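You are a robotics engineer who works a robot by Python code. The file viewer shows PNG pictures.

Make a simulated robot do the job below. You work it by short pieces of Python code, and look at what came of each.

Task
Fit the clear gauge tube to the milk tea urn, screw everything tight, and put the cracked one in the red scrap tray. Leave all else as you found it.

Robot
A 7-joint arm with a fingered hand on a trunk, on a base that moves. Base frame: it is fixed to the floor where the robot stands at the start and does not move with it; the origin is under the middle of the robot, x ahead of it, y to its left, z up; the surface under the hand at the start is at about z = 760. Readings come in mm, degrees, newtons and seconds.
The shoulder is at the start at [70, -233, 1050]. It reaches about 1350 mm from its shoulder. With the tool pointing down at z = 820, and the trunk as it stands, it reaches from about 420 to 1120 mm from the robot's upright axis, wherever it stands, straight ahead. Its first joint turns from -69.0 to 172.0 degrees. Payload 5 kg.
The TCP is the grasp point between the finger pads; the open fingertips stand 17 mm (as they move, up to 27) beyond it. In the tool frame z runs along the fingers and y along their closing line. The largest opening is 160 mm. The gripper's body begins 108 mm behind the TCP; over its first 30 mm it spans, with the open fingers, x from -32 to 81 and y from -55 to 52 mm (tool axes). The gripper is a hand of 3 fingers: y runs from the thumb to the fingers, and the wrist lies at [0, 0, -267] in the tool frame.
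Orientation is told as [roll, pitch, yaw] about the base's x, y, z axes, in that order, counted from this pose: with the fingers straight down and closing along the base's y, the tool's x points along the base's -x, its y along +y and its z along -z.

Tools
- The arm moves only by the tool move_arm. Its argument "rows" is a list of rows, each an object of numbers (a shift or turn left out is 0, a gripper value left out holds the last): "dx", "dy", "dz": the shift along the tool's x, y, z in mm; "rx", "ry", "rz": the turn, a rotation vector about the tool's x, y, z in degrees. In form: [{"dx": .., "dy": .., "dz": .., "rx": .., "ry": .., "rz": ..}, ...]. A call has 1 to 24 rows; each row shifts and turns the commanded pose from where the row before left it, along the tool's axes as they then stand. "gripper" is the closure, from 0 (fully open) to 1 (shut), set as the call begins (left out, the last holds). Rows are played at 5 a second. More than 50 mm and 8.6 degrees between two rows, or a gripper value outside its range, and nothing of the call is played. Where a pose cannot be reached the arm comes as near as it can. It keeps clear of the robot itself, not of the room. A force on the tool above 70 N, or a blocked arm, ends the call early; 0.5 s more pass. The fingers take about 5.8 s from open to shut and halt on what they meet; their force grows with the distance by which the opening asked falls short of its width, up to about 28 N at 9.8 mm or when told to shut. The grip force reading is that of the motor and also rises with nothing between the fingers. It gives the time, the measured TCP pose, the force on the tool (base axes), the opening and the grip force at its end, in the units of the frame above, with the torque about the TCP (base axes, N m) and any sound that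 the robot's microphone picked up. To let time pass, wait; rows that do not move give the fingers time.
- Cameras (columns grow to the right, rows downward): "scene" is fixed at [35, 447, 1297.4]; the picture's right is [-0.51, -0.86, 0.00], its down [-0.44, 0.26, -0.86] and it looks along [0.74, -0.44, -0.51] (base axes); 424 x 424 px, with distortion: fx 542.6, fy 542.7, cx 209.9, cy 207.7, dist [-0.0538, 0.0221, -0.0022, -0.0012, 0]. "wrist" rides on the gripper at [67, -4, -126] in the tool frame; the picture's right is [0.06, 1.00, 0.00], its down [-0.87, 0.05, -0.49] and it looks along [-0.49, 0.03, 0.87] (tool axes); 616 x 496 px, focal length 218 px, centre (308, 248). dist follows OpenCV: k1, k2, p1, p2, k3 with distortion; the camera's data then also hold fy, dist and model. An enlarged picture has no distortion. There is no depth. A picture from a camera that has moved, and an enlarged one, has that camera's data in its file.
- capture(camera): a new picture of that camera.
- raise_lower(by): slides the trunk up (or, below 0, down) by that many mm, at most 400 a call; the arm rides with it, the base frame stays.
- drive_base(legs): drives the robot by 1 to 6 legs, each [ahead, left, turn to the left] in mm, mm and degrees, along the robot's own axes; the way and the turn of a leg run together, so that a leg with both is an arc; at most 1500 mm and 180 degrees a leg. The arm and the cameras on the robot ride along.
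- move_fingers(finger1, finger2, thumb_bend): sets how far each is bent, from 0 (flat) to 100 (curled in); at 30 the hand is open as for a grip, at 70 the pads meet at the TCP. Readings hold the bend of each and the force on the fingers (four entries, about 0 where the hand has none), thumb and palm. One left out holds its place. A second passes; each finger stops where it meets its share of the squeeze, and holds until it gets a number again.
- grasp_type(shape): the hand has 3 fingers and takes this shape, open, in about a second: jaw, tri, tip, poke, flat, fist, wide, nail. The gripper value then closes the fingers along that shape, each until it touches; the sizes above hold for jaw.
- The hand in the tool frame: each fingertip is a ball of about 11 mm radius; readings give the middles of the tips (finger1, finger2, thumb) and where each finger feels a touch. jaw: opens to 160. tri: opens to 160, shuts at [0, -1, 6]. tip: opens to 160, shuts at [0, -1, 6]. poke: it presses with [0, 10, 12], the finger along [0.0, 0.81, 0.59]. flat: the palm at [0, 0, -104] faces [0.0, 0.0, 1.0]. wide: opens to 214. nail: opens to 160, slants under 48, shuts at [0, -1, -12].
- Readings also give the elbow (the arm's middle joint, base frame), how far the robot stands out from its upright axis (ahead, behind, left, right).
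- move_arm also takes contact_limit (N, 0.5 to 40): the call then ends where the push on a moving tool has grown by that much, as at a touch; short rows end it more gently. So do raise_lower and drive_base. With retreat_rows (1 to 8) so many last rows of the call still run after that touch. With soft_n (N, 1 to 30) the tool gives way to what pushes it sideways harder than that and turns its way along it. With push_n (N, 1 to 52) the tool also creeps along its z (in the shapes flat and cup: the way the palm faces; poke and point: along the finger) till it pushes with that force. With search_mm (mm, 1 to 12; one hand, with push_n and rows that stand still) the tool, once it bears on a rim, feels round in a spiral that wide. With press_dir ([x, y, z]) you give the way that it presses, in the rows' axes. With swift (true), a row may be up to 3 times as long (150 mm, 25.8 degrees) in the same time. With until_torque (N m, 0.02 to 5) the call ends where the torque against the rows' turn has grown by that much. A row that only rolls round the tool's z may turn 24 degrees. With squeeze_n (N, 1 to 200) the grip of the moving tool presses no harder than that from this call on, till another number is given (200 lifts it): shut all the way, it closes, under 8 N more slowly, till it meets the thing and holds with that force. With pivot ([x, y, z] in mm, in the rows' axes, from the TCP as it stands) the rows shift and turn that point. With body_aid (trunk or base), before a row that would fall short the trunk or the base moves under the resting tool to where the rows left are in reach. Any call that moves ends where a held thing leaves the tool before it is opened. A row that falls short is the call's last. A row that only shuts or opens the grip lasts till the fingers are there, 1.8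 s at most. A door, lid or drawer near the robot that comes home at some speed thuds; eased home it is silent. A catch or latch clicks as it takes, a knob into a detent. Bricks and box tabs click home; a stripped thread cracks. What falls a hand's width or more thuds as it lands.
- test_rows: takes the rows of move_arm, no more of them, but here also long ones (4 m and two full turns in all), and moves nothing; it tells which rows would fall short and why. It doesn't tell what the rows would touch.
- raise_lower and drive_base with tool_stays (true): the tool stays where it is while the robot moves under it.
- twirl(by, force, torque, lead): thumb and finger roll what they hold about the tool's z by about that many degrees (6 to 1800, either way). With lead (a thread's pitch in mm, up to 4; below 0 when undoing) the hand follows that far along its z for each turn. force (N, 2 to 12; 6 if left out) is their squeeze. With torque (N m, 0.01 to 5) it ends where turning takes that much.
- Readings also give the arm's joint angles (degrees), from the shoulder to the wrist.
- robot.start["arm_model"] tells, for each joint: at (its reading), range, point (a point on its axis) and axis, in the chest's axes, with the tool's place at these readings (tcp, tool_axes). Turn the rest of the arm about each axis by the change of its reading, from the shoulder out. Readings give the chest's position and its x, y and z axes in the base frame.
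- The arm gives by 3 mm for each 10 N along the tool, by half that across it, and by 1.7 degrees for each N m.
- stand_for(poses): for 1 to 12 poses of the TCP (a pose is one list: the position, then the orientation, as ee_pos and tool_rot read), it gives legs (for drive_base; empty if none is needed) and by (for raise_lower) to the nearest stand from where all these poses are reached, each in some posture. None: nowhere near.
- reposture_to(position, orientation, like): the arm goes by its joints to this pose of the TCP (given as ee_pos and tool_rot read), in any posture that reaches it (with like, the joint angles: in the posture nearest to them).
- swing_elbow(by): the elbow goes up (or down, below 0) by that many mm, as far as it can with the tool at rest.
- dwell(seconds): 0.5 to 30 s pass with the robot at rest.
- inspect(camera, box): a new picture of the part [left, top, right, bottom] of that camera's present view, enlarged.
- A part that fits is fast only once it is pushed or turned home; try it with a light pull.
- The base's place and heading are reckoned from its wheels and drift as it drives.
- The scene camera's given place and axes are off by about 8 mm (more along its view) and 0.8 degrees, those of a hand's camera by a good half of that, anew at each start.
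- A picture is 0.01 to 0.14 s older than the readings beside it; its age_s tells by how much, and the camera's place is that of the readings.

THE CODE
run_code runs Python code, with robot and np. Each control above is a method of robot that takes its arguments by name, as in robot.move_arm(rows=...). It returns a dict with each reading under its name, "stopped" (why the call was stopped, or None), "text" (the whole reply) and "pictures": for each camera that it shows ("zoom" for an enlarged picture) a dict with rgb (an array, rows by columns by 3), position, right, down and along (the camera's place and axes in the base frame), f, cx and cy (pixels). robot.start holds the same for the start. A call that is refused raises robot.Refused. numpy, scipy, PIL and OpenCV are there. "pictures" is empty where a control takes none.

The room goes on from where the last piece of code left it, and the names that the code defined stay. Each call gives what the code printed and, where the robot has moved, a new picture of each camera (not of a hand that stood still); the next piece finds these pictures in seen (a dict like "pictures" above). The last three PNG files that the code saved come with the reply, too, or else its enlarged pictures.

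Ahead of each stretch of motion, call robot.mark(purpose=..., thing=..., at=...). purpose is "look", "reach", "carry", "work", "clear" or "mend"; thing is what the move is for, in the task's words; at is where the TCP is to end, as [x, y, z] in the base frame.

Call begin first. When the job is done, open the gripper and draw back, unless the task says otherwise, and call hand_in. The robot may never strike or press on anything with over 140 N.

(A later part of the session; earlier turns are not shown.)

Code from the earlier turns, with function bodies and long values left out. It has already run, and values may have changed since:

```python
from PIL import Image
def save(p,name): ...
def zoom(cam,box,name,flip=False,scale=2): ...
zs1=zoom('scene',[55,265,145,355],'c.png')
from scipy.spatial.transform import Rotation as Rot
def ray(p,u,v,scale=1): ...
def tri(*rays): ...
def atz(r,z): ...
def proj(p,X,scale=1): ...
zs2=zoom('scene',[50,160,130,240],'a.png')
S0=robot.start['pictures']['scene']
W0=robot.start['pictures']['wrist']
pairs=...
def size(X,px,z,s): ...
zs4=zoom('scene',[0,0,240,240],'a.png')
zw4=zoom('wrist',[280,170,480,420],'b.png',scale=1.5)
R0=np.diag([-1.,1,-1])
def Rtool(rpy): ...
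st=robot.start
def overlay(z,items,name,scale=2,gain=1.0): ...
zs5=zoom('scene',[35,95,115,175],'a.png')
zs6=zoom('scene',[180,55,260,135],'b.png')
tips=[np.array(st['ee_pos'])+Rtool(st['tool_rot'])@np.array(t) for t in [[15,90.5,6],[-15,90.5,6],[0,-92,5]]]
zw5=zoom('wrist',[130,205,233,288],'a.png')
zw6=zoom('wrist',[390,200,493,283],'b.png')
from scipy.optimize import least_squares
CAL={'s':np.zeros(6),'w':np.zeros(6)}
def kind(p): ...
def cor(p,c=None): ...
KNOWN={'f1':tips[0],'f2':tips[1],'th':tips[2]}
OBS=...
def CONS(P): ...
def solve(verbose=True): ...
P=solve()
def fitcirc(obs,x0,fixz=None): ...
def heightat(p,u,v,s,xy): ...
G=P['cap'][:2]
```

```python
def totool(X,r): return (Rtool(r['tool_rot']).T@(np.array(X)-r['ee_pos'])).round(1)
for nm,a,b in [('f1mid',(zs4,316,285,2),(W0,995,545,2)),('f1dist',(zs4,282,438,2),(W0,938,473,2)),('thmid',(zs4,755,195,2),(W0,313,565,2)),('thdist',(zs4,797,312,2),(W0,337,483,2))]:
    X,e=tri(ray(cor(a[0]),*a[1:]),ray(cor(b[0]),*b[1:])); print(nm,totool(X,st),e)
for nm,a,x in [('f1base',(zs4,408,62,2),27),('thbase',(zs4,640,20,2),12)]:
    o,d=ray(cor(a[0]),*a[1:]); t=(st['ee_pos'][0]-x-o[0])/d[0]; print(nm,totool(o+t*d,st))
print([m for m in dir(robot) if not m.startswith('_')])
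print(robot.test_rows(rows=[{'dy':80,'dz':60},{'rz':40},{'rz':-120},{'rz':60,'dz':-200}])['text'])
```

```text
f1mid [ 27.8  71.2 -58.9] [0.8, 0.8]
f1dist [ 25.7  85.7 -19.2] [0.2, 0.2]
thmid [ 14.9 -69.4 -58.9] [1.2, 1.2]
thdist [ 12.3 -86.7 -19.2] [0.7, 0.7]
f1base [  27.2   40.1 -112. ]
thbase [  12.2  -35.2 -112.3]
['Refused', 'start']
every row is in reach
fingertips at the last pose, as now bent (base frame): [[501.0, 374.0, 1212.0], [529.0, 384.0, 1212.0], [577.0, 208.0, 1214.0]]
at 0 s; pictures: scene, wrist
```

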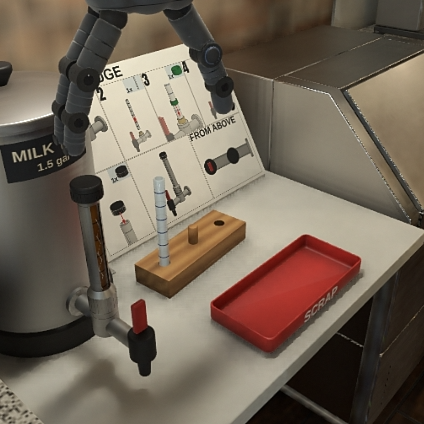

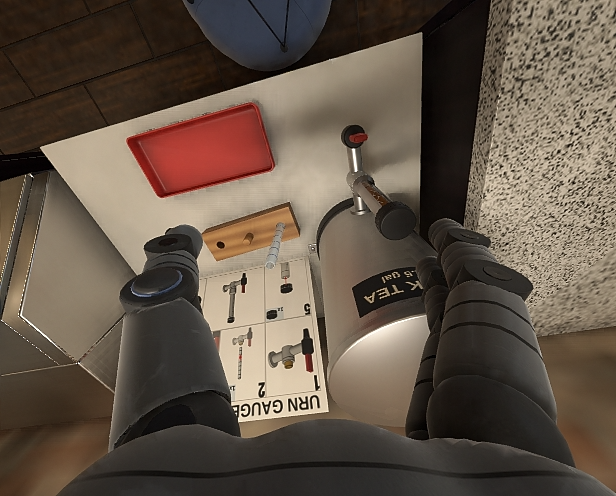

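```python
LAST=dict(robot.start)
def show(r,tag=''):
    global LAST; LAST=r
    print(tag,'t',r['clock'],'pos',r['ee_pos'],'rot',r['tool_rot'],'F',r['wrist_force'],'M',r['moment'],'w',r['gripper_width'],'gf',r['grip_force'],'ff',r.get('finger forces'),'stop',r['stopped'])
    ex={k:v for k,v in r.items() if k not in robot.start and k not in('text','pictures')}
    if ex: print('   ',ex)
    return r
def mkrows(poses,p0,R0_):
    rows=[];p=np.array(p0,float);R=R0_
    for q,Q in poses:
        d=R.T@(q-p); rv=Rot.from_matrix(R.T@Q).as_rotvec(degrees=True)
        rows.append(dict(zip(('dx','dy','dz','rx','ry','rz'),[round(float(a),3) for a in (*d,*rv)]))); p=q;R=Q
    return rows
def path(wps,n=None,step=35,dang=7,rnd=25,start=None):
    # wps: list of (pos, rpy); rounded corners, eased ends
    s=start or (LAST['ee_pos'],LAST['tool_rot'])
    W=np.array([list(s[0])+list(s[1])]+[list(a)+list(b) for a,b in wps],float)
    seg=np.maximum(np.linalg.norm(np.diff(W[:,:3],axis=0),axis=1),np.linalg.norm(np.diff(W[:,3:],axis=0),axis=1)*step/dang)+1e-6
    D=[W[0]]
    for i in range(1,len(W)-1):
        ra=min(rnd,seg[i-1]/2,seg[i]/2)
        A=W[i]+(W[i-1]-W[i])*ra/seg[i-1];B=W[i]+(W[i+1]-W[i])*ra/seg[i]
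        for t in np.linspace(0,1,9): D.append((1-t)**2*A+2*t*(1-t)*W[i]+t*t*B)
    D.append(W[-1]);D=np.array(D)
    sg=np.maximum(np.linalg.norm(np.diff(D[:,:3],axis=0),axis=1),np.linalg.norm(np.diff(D[:,3:],axis=0),axis=1)*step/dang)+1e-9
    L=np.r_[0,np.cumsum(sg)]
    if n is None: n=int(min(24,max(3,np.ceil(L[-1]*1.34/step)+1)))
    t=np.arange(1,n+1)/n;a=0.25
    u=np.where(t<a,t*t/(2*a),np.where(t>1-a,(1-a)-(1-t)**2/(2*a),t-a/2))/(1-a)
    X=np.array([np.interp(u*L[-1],L,D[:,k]) for k in range(6)]).T
    return mkrows([(x[:3],Rtool(x[3:])) for x in X],s[0],Rtool(s[1]))
def go(wps,n=None,step=35,dang=7,rnd=25,tag='',**kw):
    return show(robot.move_arm(rows=path(wps,n,step,dang,rnd),**kw),tag)
def gw(w): return float(1-w/160)
robot.mark(purpose='reach',thing='gauge cap',at=[547,290,1017])
r=go([([547,290.3,1056],[0,0,-8])],n=20,gripper=gw(48))
print(r['text'])
```

```text
t 5.0 pos [545.1, 292.4, 1056.8] rot [-0.2, 0.0, -7.8] F [-0.1, -0.1, 0.2] M [-0.03, 0.02, -0.02] w 47.9 gf 0.1 ff [0.1, 0.0, 0.1, 0.1, 0.0, 0.1] stop None
    {"joints allow a turn about the tool's z of": [60.0, -230.0]}
clock: 5.0
ee_pos: [545.1, 292.4, 1056.8]
tool_rot: [-0.2, 0.0, -7.8]
wrist_force: [-0.1, -0.1, 0.2]
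moment: [-0.03, 0.02, -0.02]
gripper_width: 47.9
grip_force: 0.1
shape: jaw
bend: [58.0, 58.0, 58.0]
finger forces: [0.1, 0.0, 0.1, 0.1, 0.0, 0.1]
fingertips: [[15.1, 34.0, 6.1], [-15.0, 34.5, 5.5], [0.0, -35.9, 5.5]]
joint angles: [139.1, -5.7, -100.2, 94.2, -69.2, 47.2, 112.1]
elbow: [438.3, -144.0, 1464.9]
joints allow a turn about the tool's z of: [60.0, -230.0]
trunk travel left (down, up): [-440.0, 500.0]
robot x, y, heading: [-0.2, 1.6, 0.0]
stands out: [606.0, 280.0, 375.0, 309.0]
chest position: [4.3, -0.6, 1049.9]
chest axes: [[1.0, 0.0, -0.0036], [0.0, 1.0, 0.0005], [0.0036, -0.0005, 1.0]]
at 5 s; pictures: scene, wrist
```

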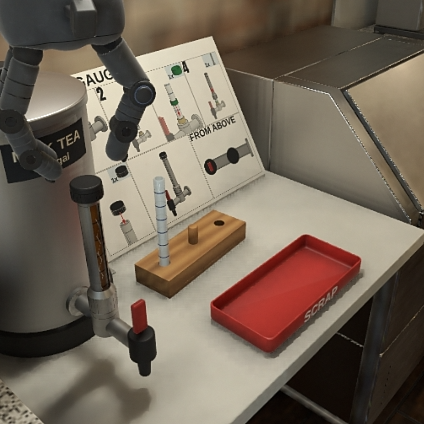

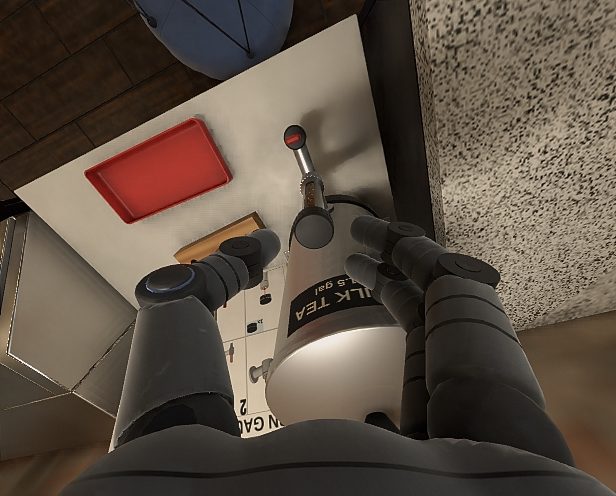

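```python
r1=LAST; S1=seen['scene'];W1=seen['wrist']
zoom('scene',[170,35,255,120],'a.png')
def tipsof(r): return [np.array(r['ee_pos'])+Rtool(r['tool_rot'])@np.array(t) for t in r['fingertips']]
t1=tipsof(r1)
zw7=zoom('wrist',[240,180,400,309],'b.png',scale=2); overlay(cor(zw7),[('ball',t,11) for t in t1]+[('circ',P['cap'],17)],'b.png',gain=1.6)
zs7=zoom('scene',[0,60,160,220],'c.png'); overlay(cor(zs7),[('ball',t,11) for t in t1]+[('circ',P['cap'],17),('circ',[691.7,335,1082.5],96)],'c.png',gain=1.6,scale=2.5)
```

```text
at 5 s; pictures: a.png, b.png, c.png
```

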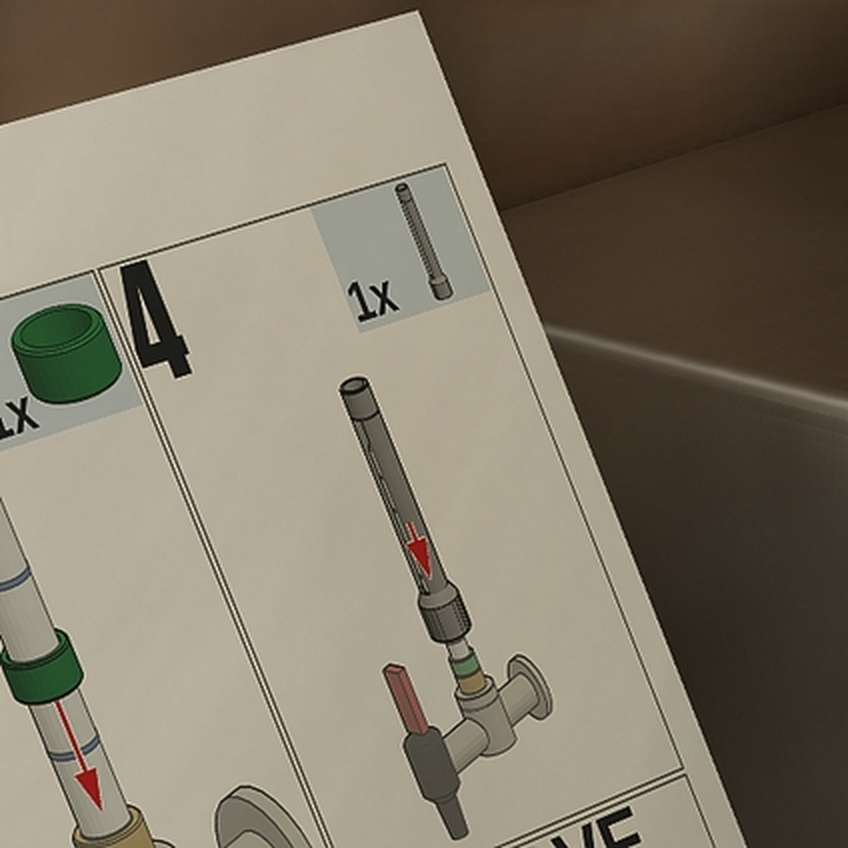

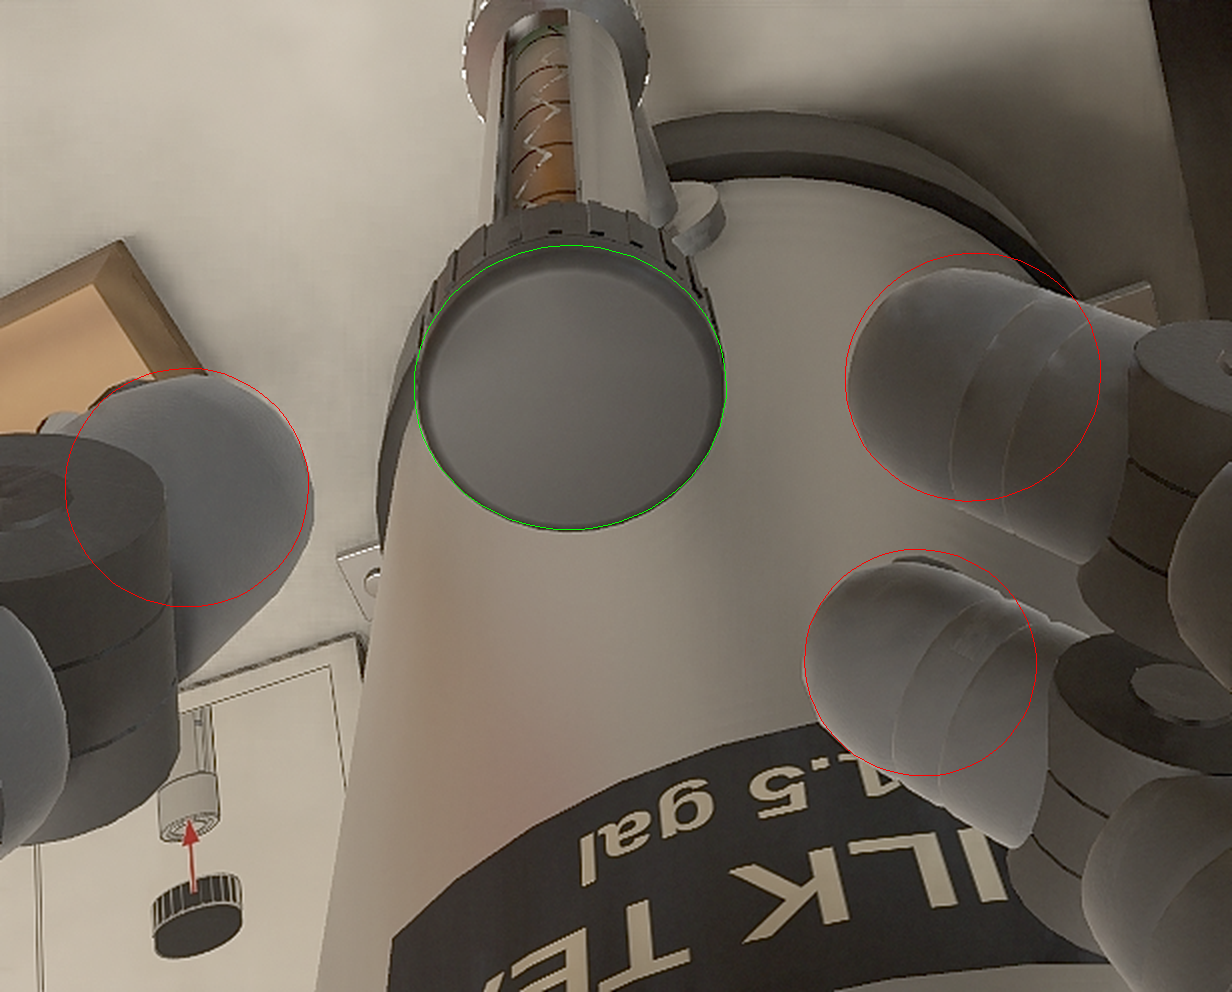

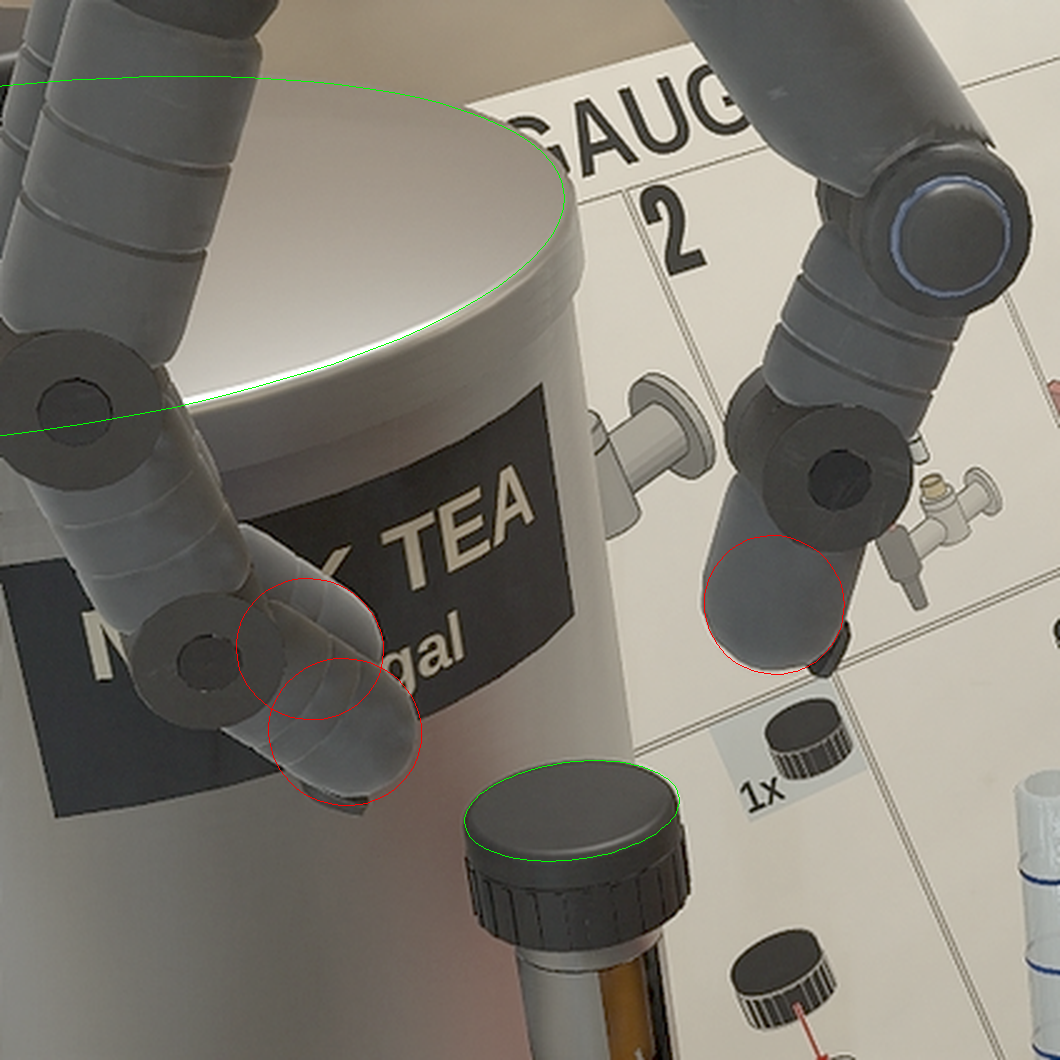

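```python
for nm,a,b in [('f1mid',(zs7,74,412,2.5),(W1,468,267,1)),('f1dist',(zs7,208,661,2.5),(W1,406,228,1)),('thmid',(zs7,951,237,2.5),(W1,168,278,1)),('thdist',(zs7,839,479,2.5),(W1,240.5,244,1))]:
    X,e=tri(ray(cor(a[0]),*a[1:]),ray(cor(b[0]),*b[1:])); print(nm,totool(X,r1),e)
print(fitcirc([(zs4,0,452,2),(zs4,100,438,2),(zs4,185,410,2),(zs7,200,76,2.5),(zs7,460,108,2.5),(zs7,574,200,2.5),(zs7,450,330,2.5),(zw4,595,425,1.5),(zw4,478,461,1.5),(zw4,376,522,1.5),(zw4,307,615,1.5),(W1,266,375,1),(W1,330,332,1),(W1,400,325,1),(W1,275,410,1)],[700,340,1070,100]))
U=np.array([692,335.]);UR=99
def clear(yaw,mid=73):
    R=Rtool([0,0,yaw]); c=np.r_[G,0]-R@[0,1.7,0]
    pts=[[x,mid+12,0] for x in(-27,-15,0,15,27)]+[[x,-mid-14,0] for x in(-14,0,14)]
    return min(np.linalg.norm((c+R@p)[:2]-U)-UR for p in pts)
for y in range(-30,70,5): print(y,round(clear(y),1),round(clear(y+180),1))
```

```text
f1mid [ 26.3  62.1 -53.7] [0.4, 0.4]
f1dist [ 25.6  51.5 -13.8] [0.5, 0.5]
thmid [ 13.8 -65.9 -55.3] [0.0, 0.0]
thdist [ 12.3 -45.2 -19.1] [0.3, 0.3]
(array([ 691.3,  336.2, 1081.7,   98.8]), array([-0.5,  1.9, -1.1,  1.2,  0.6, -0.2,  0.4,  0.1, -0.4, -0.5,  1.5,
        2.6,  0.9, -1.6, -4.8]))
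-30 -17.9 -6.9
-25 -11.5 0.5
-20 -4.6 8.1
-15 2.6 15.9
-10 10.1 23.8
-5 17.6 31.6
0 25.3 39.3
5 32.9 47.0
10 40.5 54.5
15 47.9 52.6
20 55.2 45.2
25 51.7 37.7
30 44.2 30.1
35 36.5 22.5
40 28.7 14.8
45 20.9 7.3
50 13.0 -0.1
55 5.3 -7.2
60 -2.3 -14.0
65 -9.6 -20.1
at 5 s; pictures: none, as the robot has not moved
```

```python
def clear(yaw,G=G):
    R=Rtool([0,0,yaw]); c=np.r_[G,0]-R@[0,1.7,0]
    pts=[[x,74.5,0] for x in(-27,-15,0,15,27)]+[[x,-80,0] for x in(-14,0,14)]
    return min(np.linalg.norm((c+R@p)[:2]-U)-UR for p in pts)
print([(y,round(clear(y),1)) for y in (-20,-15,-12,55,60)])
def tcp_for(xy,z,yaw,off): return np.r_[xy,z]-Rtool([0,0,yaw])@np.array([off[0],off[1],0])
T=tcp_for(G,1017,-15,(0,1.7));print(T)
r=go([(T,[0,0,-15])],n=6,contact_limit=8)
r=show(robot.move_arm(rows=[{},{},{}],gripper=1,squeeze_n=20))
print(r['text'])
```

```text
[(-20, np.float64(-3.3)), (-15, np.float64(2.7)), (-12, np.float64(6.5)), (55, np.float64(5.9)), (60, np.float64(-0.9))]
[ 546.9820075   290.31840323 1017.        ]
 t 7.2 pos [546.4, 290.5, 1016.3] rot [0.1, 0.1, -15.2] F [0.6, 0.5, -0.2] M [-0.02, 0.01, 0.02] w 47.9 gf 0.0 ff [0.0, 0.0, 0.0, 0.0, 0.1, 0.1] stop None
    {"joints allow a turn about the tool's z of": [50.0, -230.0]}
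 t 9.0 pos [546.3, 290.2, 1015.8] rot [0.2, 0.1, -15.2] F [-0.5, -0.9, -0.5] M [0.02, -0.04, 0.02] w 26.4 gf 20.3 ff [7.4, 8.2, 0.1, 0.1, 16.8, 0.0] stop None
    {'mean force': [-0.33, -0.1, 0.2], 'touch': [[9.2, 16.4, 5.9], [-9.6, 16.6, 6.2], [-1.0, -14.0, 4.2]], "joints allow a turn about the tool's z of": [50.0, -230.0]}
clock: 9.0
ee_pos: [546.3, 290.2, 1015.8]
tool_rot: [0.2, 0.1, -15.2]
wrist_force: [-0.5, -0.9, -0.5]
mean force: [-0.33, -0.1, 0.2]
moment: [0.02, -0.04, 0.02]
gripper_width: 26.4
grip_force: 20.3
shape: jaw
bend: [64.0, 64.0, 64.0]
finger forces: [7.4, 8.2, 0.1, 0.1, 16.8, 0.0]
fingertips: [[14.8, 22.0, 5.9], [-14.9, 22.9, 6.5], [-0.2, -22.6, 3.5]]
touch: [[9.2, 16.4, 5.9], [-9.6, 16.6, 6.2], [-1.0, -14.0, 4.2]]
joint angles: [135.3, -5.2, -99.7, 96.9, -68.6, 42.7, 121.8]
elbow: [464.7, -143.4, 1439.1]
joints allow a turn about the tool's z of: [50.0, -230.0]
trunk travel left (down, up): [-440.0, 500.0]
robot x, y, heading: [-0.2, 1.6, 0.0]
stands out: [608.0, 280.0, 367.0, 309.0]
chest position: [4.5, -0.7, 1050.0]
chest axes: [[1.0, 0.0, -0.0039], [0.0, 1.0, 0.0005], [0.0039, -0.0005, 1.0]]
at 9 s; pictures: scene, wrist
```

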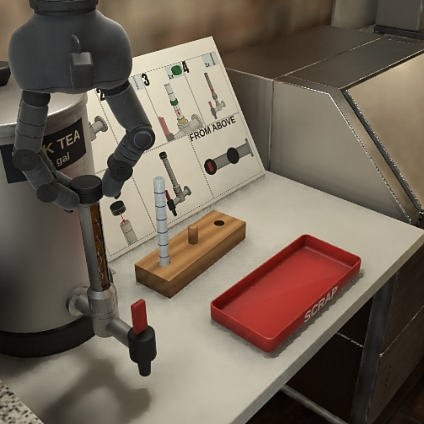

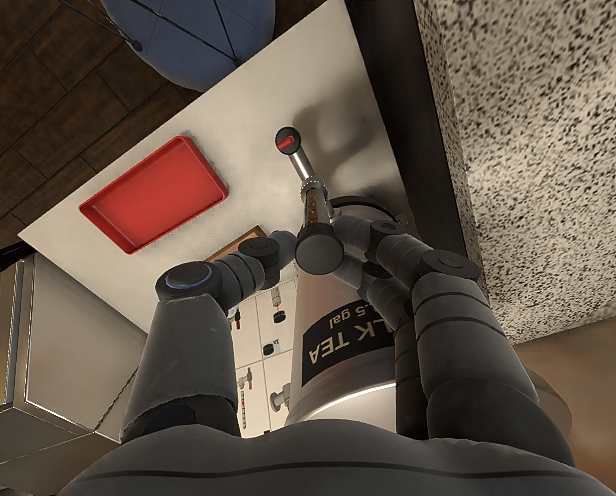

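```python
def show(r,tag=''):
    global LAST; LAST=r
    print(tag,'t',r['clock'],'pos',r['ee_pos'],'rot',r['tool_rot'],'F',r.get('mean force',r['wrist_force']),'M',r['moment'],'w',r['gripper_width'],'gf',r['grip_force'],'ff',[r['finger forces'][i] for i in(0,1,4,5)],'stop',r['stopped'])
    ex={k:v for k,v in r.items() if k not in robot.start and k not in('text','pictures','mean force') and not k.startswith('joints allow')}
    if ex: print('     ',ex)
    return r
za=zoom('scene',[45,150,135,240],'a.png'); overlay(za,[],'a.png',gain=1.8)
robot.mark(purpose='work',thing='gauge cap (unscrew)',at=[548,291,1017])
r=show(robot.move_arm(rows=[{'rz':-a,'dz':-0.03} for a in (4,7,8.4,8.4,8.4,8.4,8.4,8.4,6)],pivot=[0,2.3,0]))
zb=zoom('scene',[45,150,135,240],'b.png'); overlay(zb,[],'b.png',gain=1.8)
```

```text
t 11.3 pos [550.6, 290.5, 1016.8] rot [0.0, -0.2, 52.5] F [1.6, -1.1, -0.7] M [-0.01, 0.0, -0.02] w 26.4 gf 19.9 ff [8.5, 9.5, 17.4, 0.0] stop None
      {'touch': [[8.7, 15.8, 4.7], [-10.0, 16.8, 6.2], [-1.5, -13.9, 3.6]]}
at 11 s; pictures: scene, wrist, a.png, b.png
```

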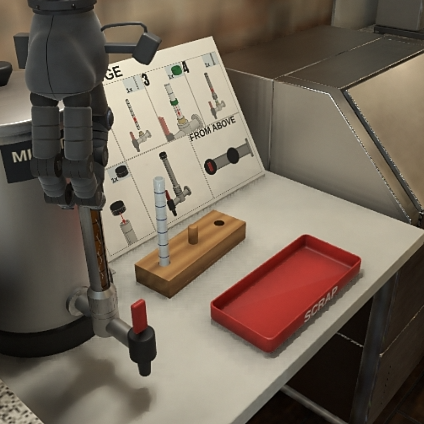

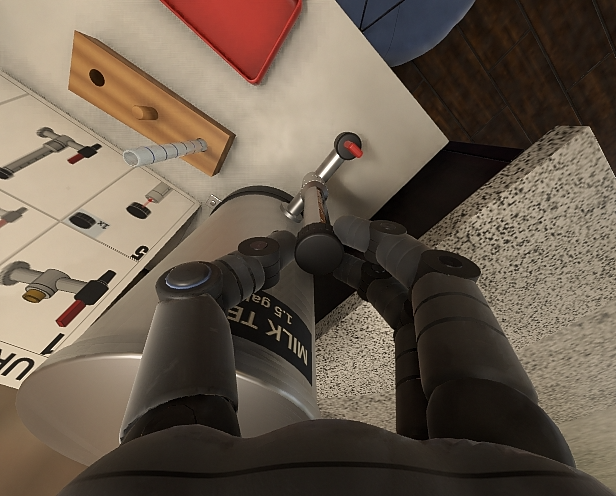

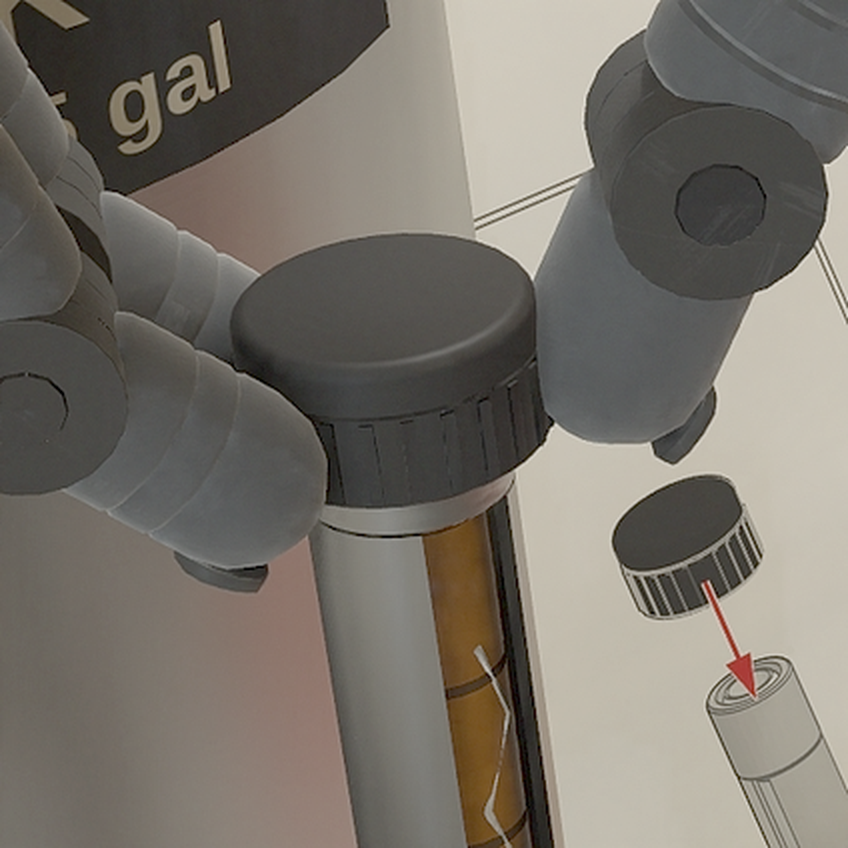

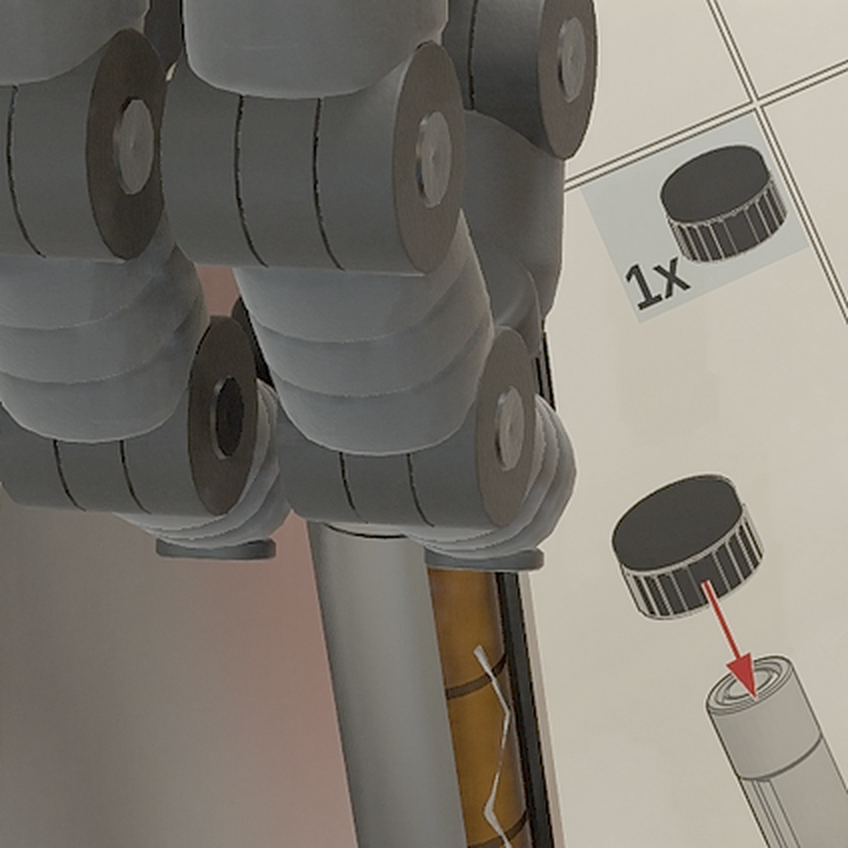

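```python
def arc(xy,z,yaw,off,n=None,dmax=8.4):
    p0=np.array(LAST['ee_pos']);a0=np.array(LAST['tool_rot'],float)
    c0=p0+Rtool(a0)@[off[0],off[1],0]; c1=np.r_[xy,z]; a1=np.array([0,0,yaw])
    n=n or int(np.ceil(abs(yaw-a0[2])/dmax))
    poses=[]
    for t in np.arange(1,n+1)/n:
        R=Rtool(a0+(a1-a0)*t); poses.append((c0+(c1-c0)*t-R@[off[0],off[1],0],R))
    return mkrows(poses,p0,Rtool(a0))
def center(r,off): return (np.array(r['ee_pos'])+Rtool(r['tool_rot'])@[off[0],off[1],0]).round(1)
G=np.array([547.7,292.4]); OC=(-0.3,2.6)
try:
    print(robot.test_rows(rows=[{'rz':17,'dz':0.3,'dx':0.2}]*4,pivot=[0,2.6,0])['text'])
except Exception as e: print(e)
def undo_stroke(z,off,wopen,sq,rise=1.6,y0=-13,y1=55):
    r=robot.move_arm(rows=[{}]+arc(G,z,y0,off),gripper=gw(wopen)); show(r,'back')
    assert not r['stopped']
    a=(y1-y0)/9
    r=robot.move_arm(rows=[{}]+[{'rz':-a,'dz':-rise/9}]*9+[{},{}],gripper=1,squeeze_n=sq,pivot=[off[0],off[1],0]); show(r,'turn'); print('   c',center(r,off))
    return r
ncap=1
r=undo_stroke(1017,OC,37,14); ncap+=1
```

```text
every row is in reach
fingertips at the last pose, as now bent (base frame): [[538.0, 315.0, 1011.0], [567.0, 307.0, 1010.0], [540.0, 268.0, 1012.0]]
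back t 14.5 pos [544.5, 290.3, 1016.9] rot [-0.1, -0.1, -13.0] F [-0.4, 0.2, -0.9] M [0.0, -0.01, -0.02] w 37.3 gf 0.0 ff [0.1, 0.0, 0.1, 0.1] stop None
turn t 17.8 pos [547.5, 290.8, 1018.6] rot [0.1, 0.5, 54.9] F [0.72, -3.97, -3.63] M [-0.01, -0.02, -0.01] w 22.7 gf 14.7 ff [5.4, 6.1, 14.2, 0.0] stop None
      {'touch': [[9.0, 15.5, 5.6], [-10.0, 16.6, 6.4], [-1.4, -13.7, 3.3]]}
   c [ 545.5  292.5 1018.6]
at 18 s; pictures: scene, wrist
```

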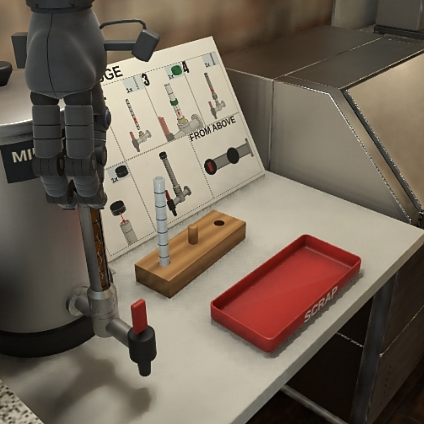

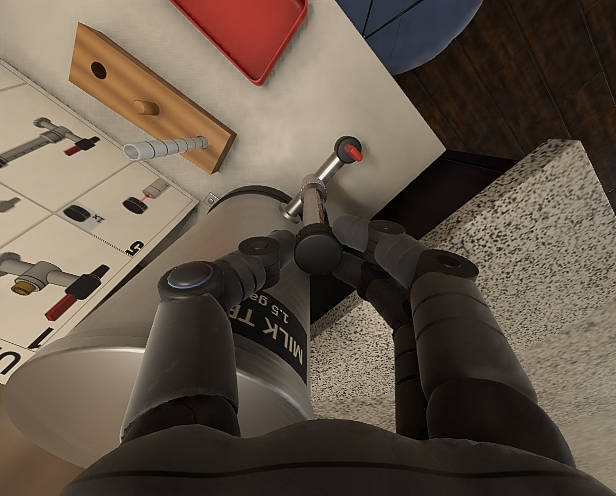

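```python
CMD={'p':np.array([547.9,291.0,1018.6]),'R':Rtool([0.05,0.2,54.8])}
def rpy(R): return Rot.from_matrix(R@R0.T).as_euler('xyz',degrees=True)
def mv(rows,tag='',gain=0.3,quiet=False,**kw):
    global LAST
    r=robot.move_arm(rows=rows,**kw)
    p,R=CMD['p'].copy(),CMD['R'].copy(); pv=np.array(kw.get('pivot',[0,0,0]),float)
    for w in rows:
        c=p+R@(pv+[w.get('dx',0),w.get('dy',0),w.get('dz',0)])
        R=R@Rot.from_rotvec([w.get('rx',0),w.get('ry',0),w.get('rz',0)],degrees=True).as_matrix(); p=c-R@pv
    F=np.array(r.get('mean force',r['wrist_force'])); Rm=Rtool(r['tool_rot']); pm=np.array(r['ee_pos'])-F*[.15,.15,.3]
    err=pm-p
    g=1 if (r['stopped'] or 'push_n' in kw or 'soft_n' in kw) else (gain if np.linalg.norm(F[:2])<1.5 else 0)
    p=p+g*(pm-p); R=Rot.from_rotvec(g*Rot.from_matrix(Rm@R.T).as_rotvec()).as_matrix()@R
    CMD['p'],CMD['R']=p,R
    LAST=r
    if not quiet: show(r,tag+' err'+str(err.round(1)))
    return r
def go(wps,n=None,step=35,dang=7,rnd=25,tag='',pre=0,post=0,**kw):
    return mv([{}]*pre+path(wps,n,step,dang,rnd,start=(CMD['p'],rpy(CMD['R'])))+[{}]*post,tag,**kw)
def arc(xy,z,yaw,off,n=None,dmax=8.4):
    p0=CMD['p'];a0=rpy(CMD['R'])
    c0=p0+Rtool(a0)@[off[0],off[1],0]; c1=np.r_[xy,z]; a1=np.array([0,0,yaw])
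    n=n or int(np.ceil(abs(yaw-a0[2])/dmax))
    poses=[]
    for t in np.arange(1,n+1)/n:
        R=Rtool(a0+(a1-a0)*t); poses.append((c0+(c1-c0)*t-R@[off[0],off[1],0],R))
    return mkrows(poses,p0,Rtool(a0))
def undo_stroke(z,off,wopen,sq,rise=1.8,y0=-13,y1=55):
    r=mv([{}]+arc(G,z,y0,off),'back',gripper=gw(wopen))
    assert not r['stopped']
    a=(y1-y0)/8
    r=mv([{}]+[{'rz':-a,'dz':-rise/8}]*8+[{},{}],'turn',gripper=1,squeeze_n=sq,pivot=[off[0],off[1],0],gain=0); print('   c',center(r,off))
    return r
for i in range(4):
    r=undo_stroke(1017+0.3*ncap,OC,37,14); ncap+=1
    if r['stopped'] or r['mean force'][2]>-1.5 or np.hypot(*r['mean force'][:2])>6: break
print(ncap)
```

```text
back err[-0.8  0.  -0. ] t 21.9 pos [546.2, 289.9, 1017.5] rot [0.1, 0.2, -13.0] F [1.1, -0.4, -0.3] M [-0.02, 0.03, -0.01] w 37.0 gf 0.1 ff [0.0, 0.0, 0.0, 0.0] stop None
turn err[ 1.6  0.6 -1.2] t 24.9 pos [551.2, 291.6, 1018.2] rot [-0.2, 0.0, 55.3] F [1.5, 2.47, 0.05] M [0.01, 0.06, -0.02] w 24.3 gf 14.0 ff [5.7, 7.5, 12.3, 0.0] stop None
      {'touch': [[11.2, 14.9, 5.7], [-11.2, 15.3, 6.2], [-0.4, -14.0, 2.8]]}
   c [ 549.2  293.3 1018.2]
3
at 25 s; pictures: scene, wrist
```

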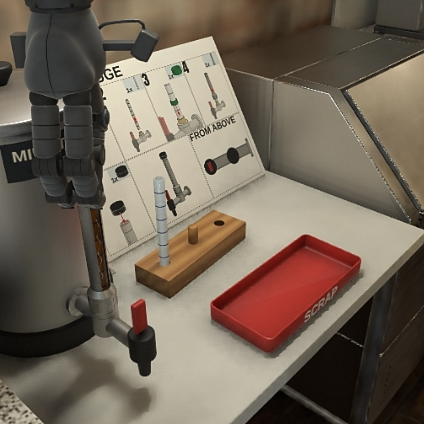

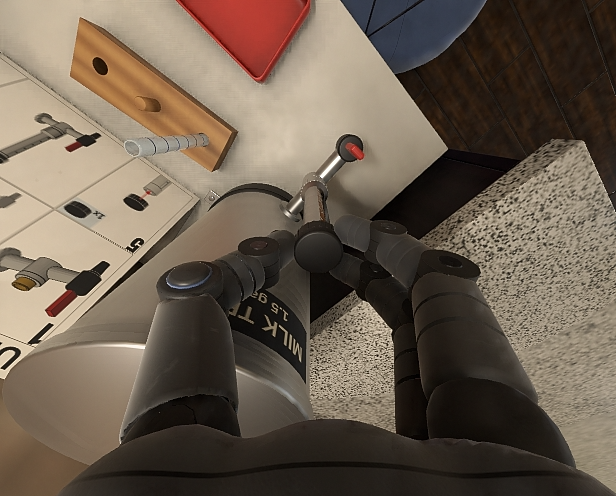

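```python
def undo_stroke(z,off,wopen,sq,rise=2.5,y0=-13,y1=55,look=None):
    r=mv([{}]+arc(G,z,y0,off),'back',gripper=gw(wopen)); z0=r['ee_pos'][2]
    assert not r['stopped']
    if look: look()
    a=(y1-y0)/8
    r=mv([{}]+[{'rz':-a,'dz':-rise*k} for k in(.04,.04,.04,.08,.2,.2,.2,.2)]+[{},{}],'turn',gripper=1,squeeze_n=sq,pivot=[off[0],off[1],0],gain=0); print('   c',center(r,off),'rose',round(r['ee_pos'][2]-z0,1))
    r['rose']=r['ee_pos'][2]-z0
    return r
caps=[]
def lookcap(): caps.append((ncap,robot.inspect(camera='scene',box=[50,160,130,240])['pictures']['zoom']))
for i in range(4):
    r=undo_stroke(1016.5+0.3*ncap,OC,37,14,look=lookcap); ncap+=1
    if r['stopped'] or (r['mean force'][2]>-1.3 and r['rose']>1.5) or np.hypot(*r['mean force'][:2])>7: break
print(ncap)
def strip(zs,name,gain=1.8,crop=None,scale=1):
    a=np.hstack([z['rgb'] if crop is None else z['rgb'][crop[1]:crop[3],crop[0]:crop[2]] for z in zs]); im=Image.fromarray((255*(a/255.)**(1/gain)).astype(np.uint8)); im.resize((int(im.width*scale),int(im.height*scale)),Image.LANCZOS).save(name)
strip([zs2]+[c[1] for c in caps],'a.png',crop=(130,40,300,300),scale=2)
```

```text
back err[ 1.7 -0.8  1. ] t 28.1 pos [548.7, 289.1, 1018.5] rot [0.1, -0.1, -13.0] F [0.9, -0.1, 0.4] M [-0.01, 0.01, -0.03] w 36.2 gf 0.0 ff [0.0, 0.0, 0.0, 0.0] stop None
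turn err[0.1 0.3 0.4] t 31.1 pos [550.2, 291.1, 1018.5] rot [0.1, -0.1, 55.0] F [-0.4, 2.35, -6.92] M [0.01, 0.05, -0.03] w 23.5 gf 14.1 ff [5.3, 7.8, 11.2, 0.1] stop None
      {'touch': [[9.6, 15.8, 6.0], [-9.6, 16.3, 5.4], [1.3, -13.9, 3.5]]}
   c [ 548.2  292.8 1018.5] rose 0.0
back err[ 1.7  1.4 -1.7] t 35.2 pos [548.5, 291.4, 1016.1] rot [0.2, 0.0, -12.9] F [-0.2, 0.5, 0.5] M [0.0, 0.02, -0.03] w 35.9 gf 0.1 ff [0.1, 0.0, 0.0, 0.1] stop None
turn err[ 0.1  0.6 -1.4] t 38.2 pos [549.9, 291.8, 1017.4] rot [0.1, 0.2, 55.3] F [-2.61, 1.02, -2.78] M [0.03, 0.07, -0.01] w 23.4 gf 14.3 ff [7.1, 6.5, 10.3, 0.0] stop None
      {'touch': [[9.9, 17.2, 6.6], [-10.2, 15.8, 7.2], [2.0, -13.9, 4.1]]}
   c [ 547.9  293.5 1017.4] rose 1.3
back err[ 0.6  0.8 -0.9] t 42.3 pos [547.3, 290.7, 1017.0] rot [0.1, 0.0, -13.2] F [-0.8, 0.0, -0.2] M [-0.03, 0.02, 0.01] w 35.9 gf 0.1 ff [0.1, 0.0, 0.1, 0.0] stop None
turn err[-0.2  0.1  0. ] t 45.2 pos [549.6, 291.0, 1019.0] rot [0.1, -0.1, 54.9] F [-0.26, -0.17, -4.08] M [-0.01, 0.01, -0.06] w 24.2 gf 13.6 ff [5.9, 6.0, 11.8, 0.1] stop None
      {'touch': [[9.1, 15.9, 5.6], [-9.5, 15.4, 6.2], [-0.3, -13.9, 4.7]]}
   c [ 547.6  292.7 1019. ] rose 2.0
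back err[-0.6 -0.7  1.3] t 48.5 pos [546.3, 289.3, 1019.7] rot [0.0, 0.0, -13.0] F [0.4, 0.2, 0.3] M [-0.01, 0.02, 0.02] w 35.9 gf 0.1 ff [0.0, 0.1, 0.0, 0.0] stop None
turn err[-0.  -0.8 -2.4] t 51.5 pos [549.8, 290.1, 1018.2] rot [0.1, 0.0, 55.1] F [2.39, 2.89, -1.83] M [0.06, 0.04, 0.0] w 23.7 gf 13.5 ff [6.1, 7.0, 13.3, 0.1] stop None
      {'touch': [[10.9, 15.0, 6.1], [-11.4, 15.6, 6.0], [-1.0, -14.6, 3.1]]}
   c [ 547.8  291.8 1018.2] rose -1.5
7
at 52 s; pictures: scene, wrist, a.png
```

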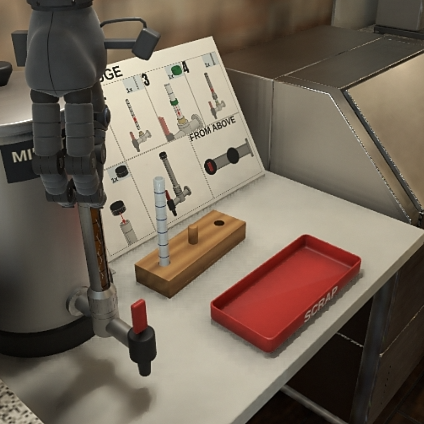

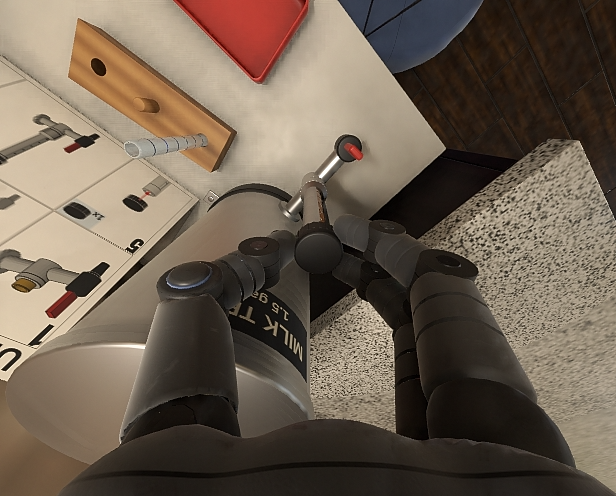

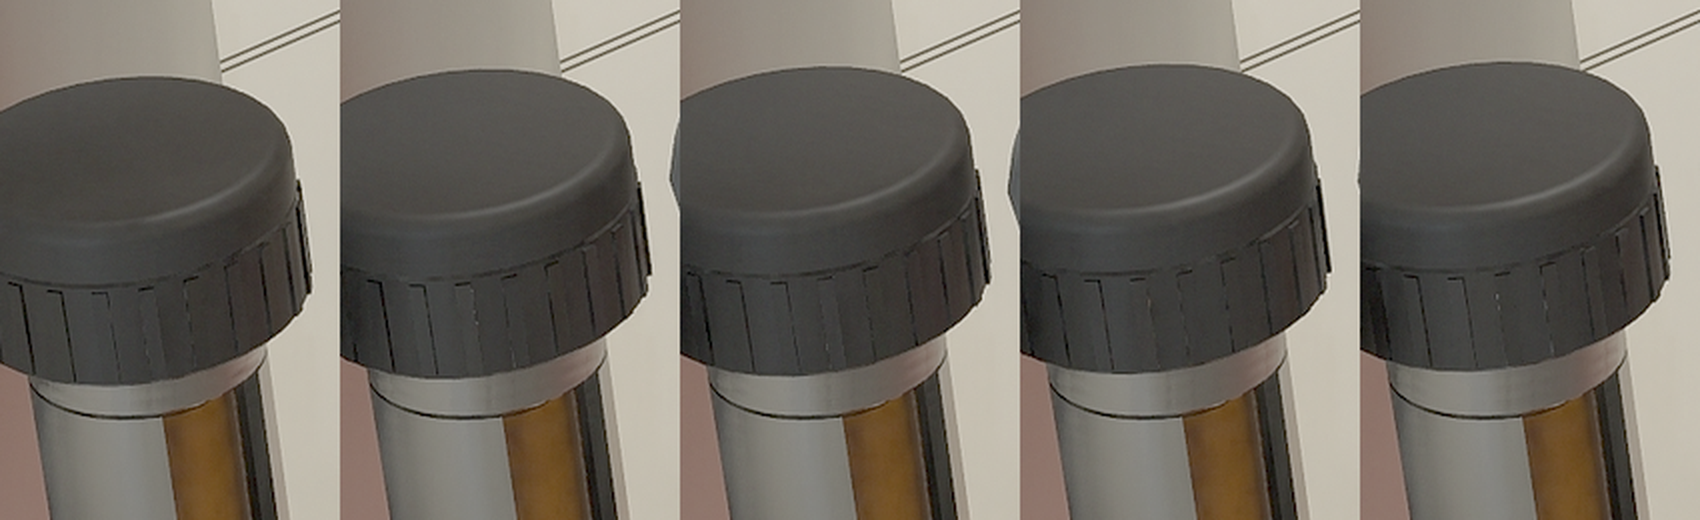

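```python
for i in range(5):
    r=undo_stroke(1016.5+0.28*ncap,OC,37,14,rise=3,look=lookcap); ncap+=1
    if r['stopped'] or (r['mean force'][2]>-1.0) or np.hypot(*r['mean force'][:2])>7: break
print(ncap)
strip([zs2]+[c[1] for c in caps[-4:]],'a.png',crop=(130,40,300,300),scale=2)
```

```text
back err[-0.1 -1.2 -0.1] t 54.8 pos [546.7, 288.7, 1018.7] rot [0.2, 0.1, -13.0] F [0.0, 0.0, 1.1] M [0.02, 0.01, -0.01] w 35.7 gf 0.0 ff [0.0, 0.0, 0.0, 0.0] stop None
turn err[-0.7  0.5 -0.9] t 57.8 pos [549.0, 291.3, 1019.4] rot [0.0, 0.1, 55.2] F [0.71, 3.17, -3.67] M [0.04, 0.05, -0.03] w 23.7 gf 14.1 ff [5.8, 7.2, 13.0, 0.0] stop None
      {'touch': [[10.4, 15.0, 6.7], [-11.2, 15.4, 6.4], [1.2, -15.0, 4.3]]}
   c [ 547.   293.  1019.4] rose 0.7
back err[-0.8  1.1  1.5] t 60.9 pos [545.9, 291.1, 1020.1] rot [-0.1, -0.3, -13.1] F [-0.8, 0.7, -0.4] M [0.02, -0.02, 0.0] w 37.8 gf 0.1 ff [0.0, 0.1, 0.1, 0.0] stop None
turn err[-0.7  0.8 -1.6] t 63.9 pos [548.6, 291.5, 1019.2] rot [-0.1, 0.3, 55.1] F [-0.72, -2.21, -4.68] M [-0.03, -0.02, 0.02] w 25.3 gf 14.0 ff [5.6, 4.6, 11.1, 0.0] stop None
      {'touch': [[9.0, 16.4, 6.0], [-9.2, 17.5, 6.2], [0.5, -13.8, 4.4]]}
   c [ 546.6  293.2 1019.2] rose -0.9
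back err[ 0.6 -0.5  0.2] t 67.4 pos [547.5, 289.4, 1019.1] rot [0.0, -0.2, -12.9] F [0.3, 0.0, -0.5] M [-0.01, -0.03, 0.0] w 37.1 gf 0.1 ff [0.1, 0.0, 0.1, 0.0] stop None
turn err[-0.3 -0.  -1.7] t 70.5 pos [549.5, 290.5, 1018.8] rot [0.0, 0.3, 54.9] F [-0.41, 0.2, -5.3] M [0.01, -0.01, -0.01] w 24.5 gf 13.9 ff [6.6, 6.1, 11.7, 0.0] stop None
      {'touch': [[9.6, 15.7, 5.9], [-9.8, 15.6, 5.7], [-1.1, -13.3, 3.2]]}
   c [ 547.5  292.2 1018.8] rose -0.3
back err[ 0.1  0.9 -0.4] t 74.2 pos [547.0, 290.8, 1019.1] rot [0.3, 0.1, -13.2] F [0.2, -0.5, 0.7] M [0.01, 0.03, -0.01] w 36.1 gf 0.1 ff [0.1, 0.0, 0.0, 0.1] stop None
turn err[ 0.2  0.4 -1.7] t 77.2 pos [549.7, 291.5, 1019.4] rot [0.1, 0.0, 55.4] F [-1.46, 1.22, -3.62] M [0.0, 0.02, -0.04] w 23.2 gf 14.1 ff [7.3, 6.6, 11.2, 0.1] stop None
      {'touch': [[10.9, 15.6, 7.0], [-10.9, 14.5, 6.5], [-0.4, -14.0, 4.3]]}
   c [ 547.7  293.2 1019.4] rose 0.3
back err[ 1.6  0.3 -1.9] t 80.8 pos [548.4, 290.1, 1017.6] rot [-0.4, 0.1, -13.2] F [0.1, -1.0, -0.2] M [0.0, -0.01, -0.01] w 36.6 gf 0.0 ff [0.0, 0.0, 0.0, 0.0] stop None
turn err[-0.5  2.2 -1.6] t 83.8 pos [550.2, 293.4, 1018.9] rot [-0.2, 0.3, 55.0] F [3.78, 2.85, -5.02] M [0.03, -0.02, -0.07] w 25.3 gf 14.4 ff [5.3, 7.2, 12.2, 0.1] stop None
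      {'touch': [[10.2, 16.6, 5.6], [-8.6, 15.9, 5.3], [0.8, -14.1, 3.7]]}
   c [ 548.2  295.1 1018.9] rose 1.3
12
at 84 s; pictures: scene, wrist, a.png
```

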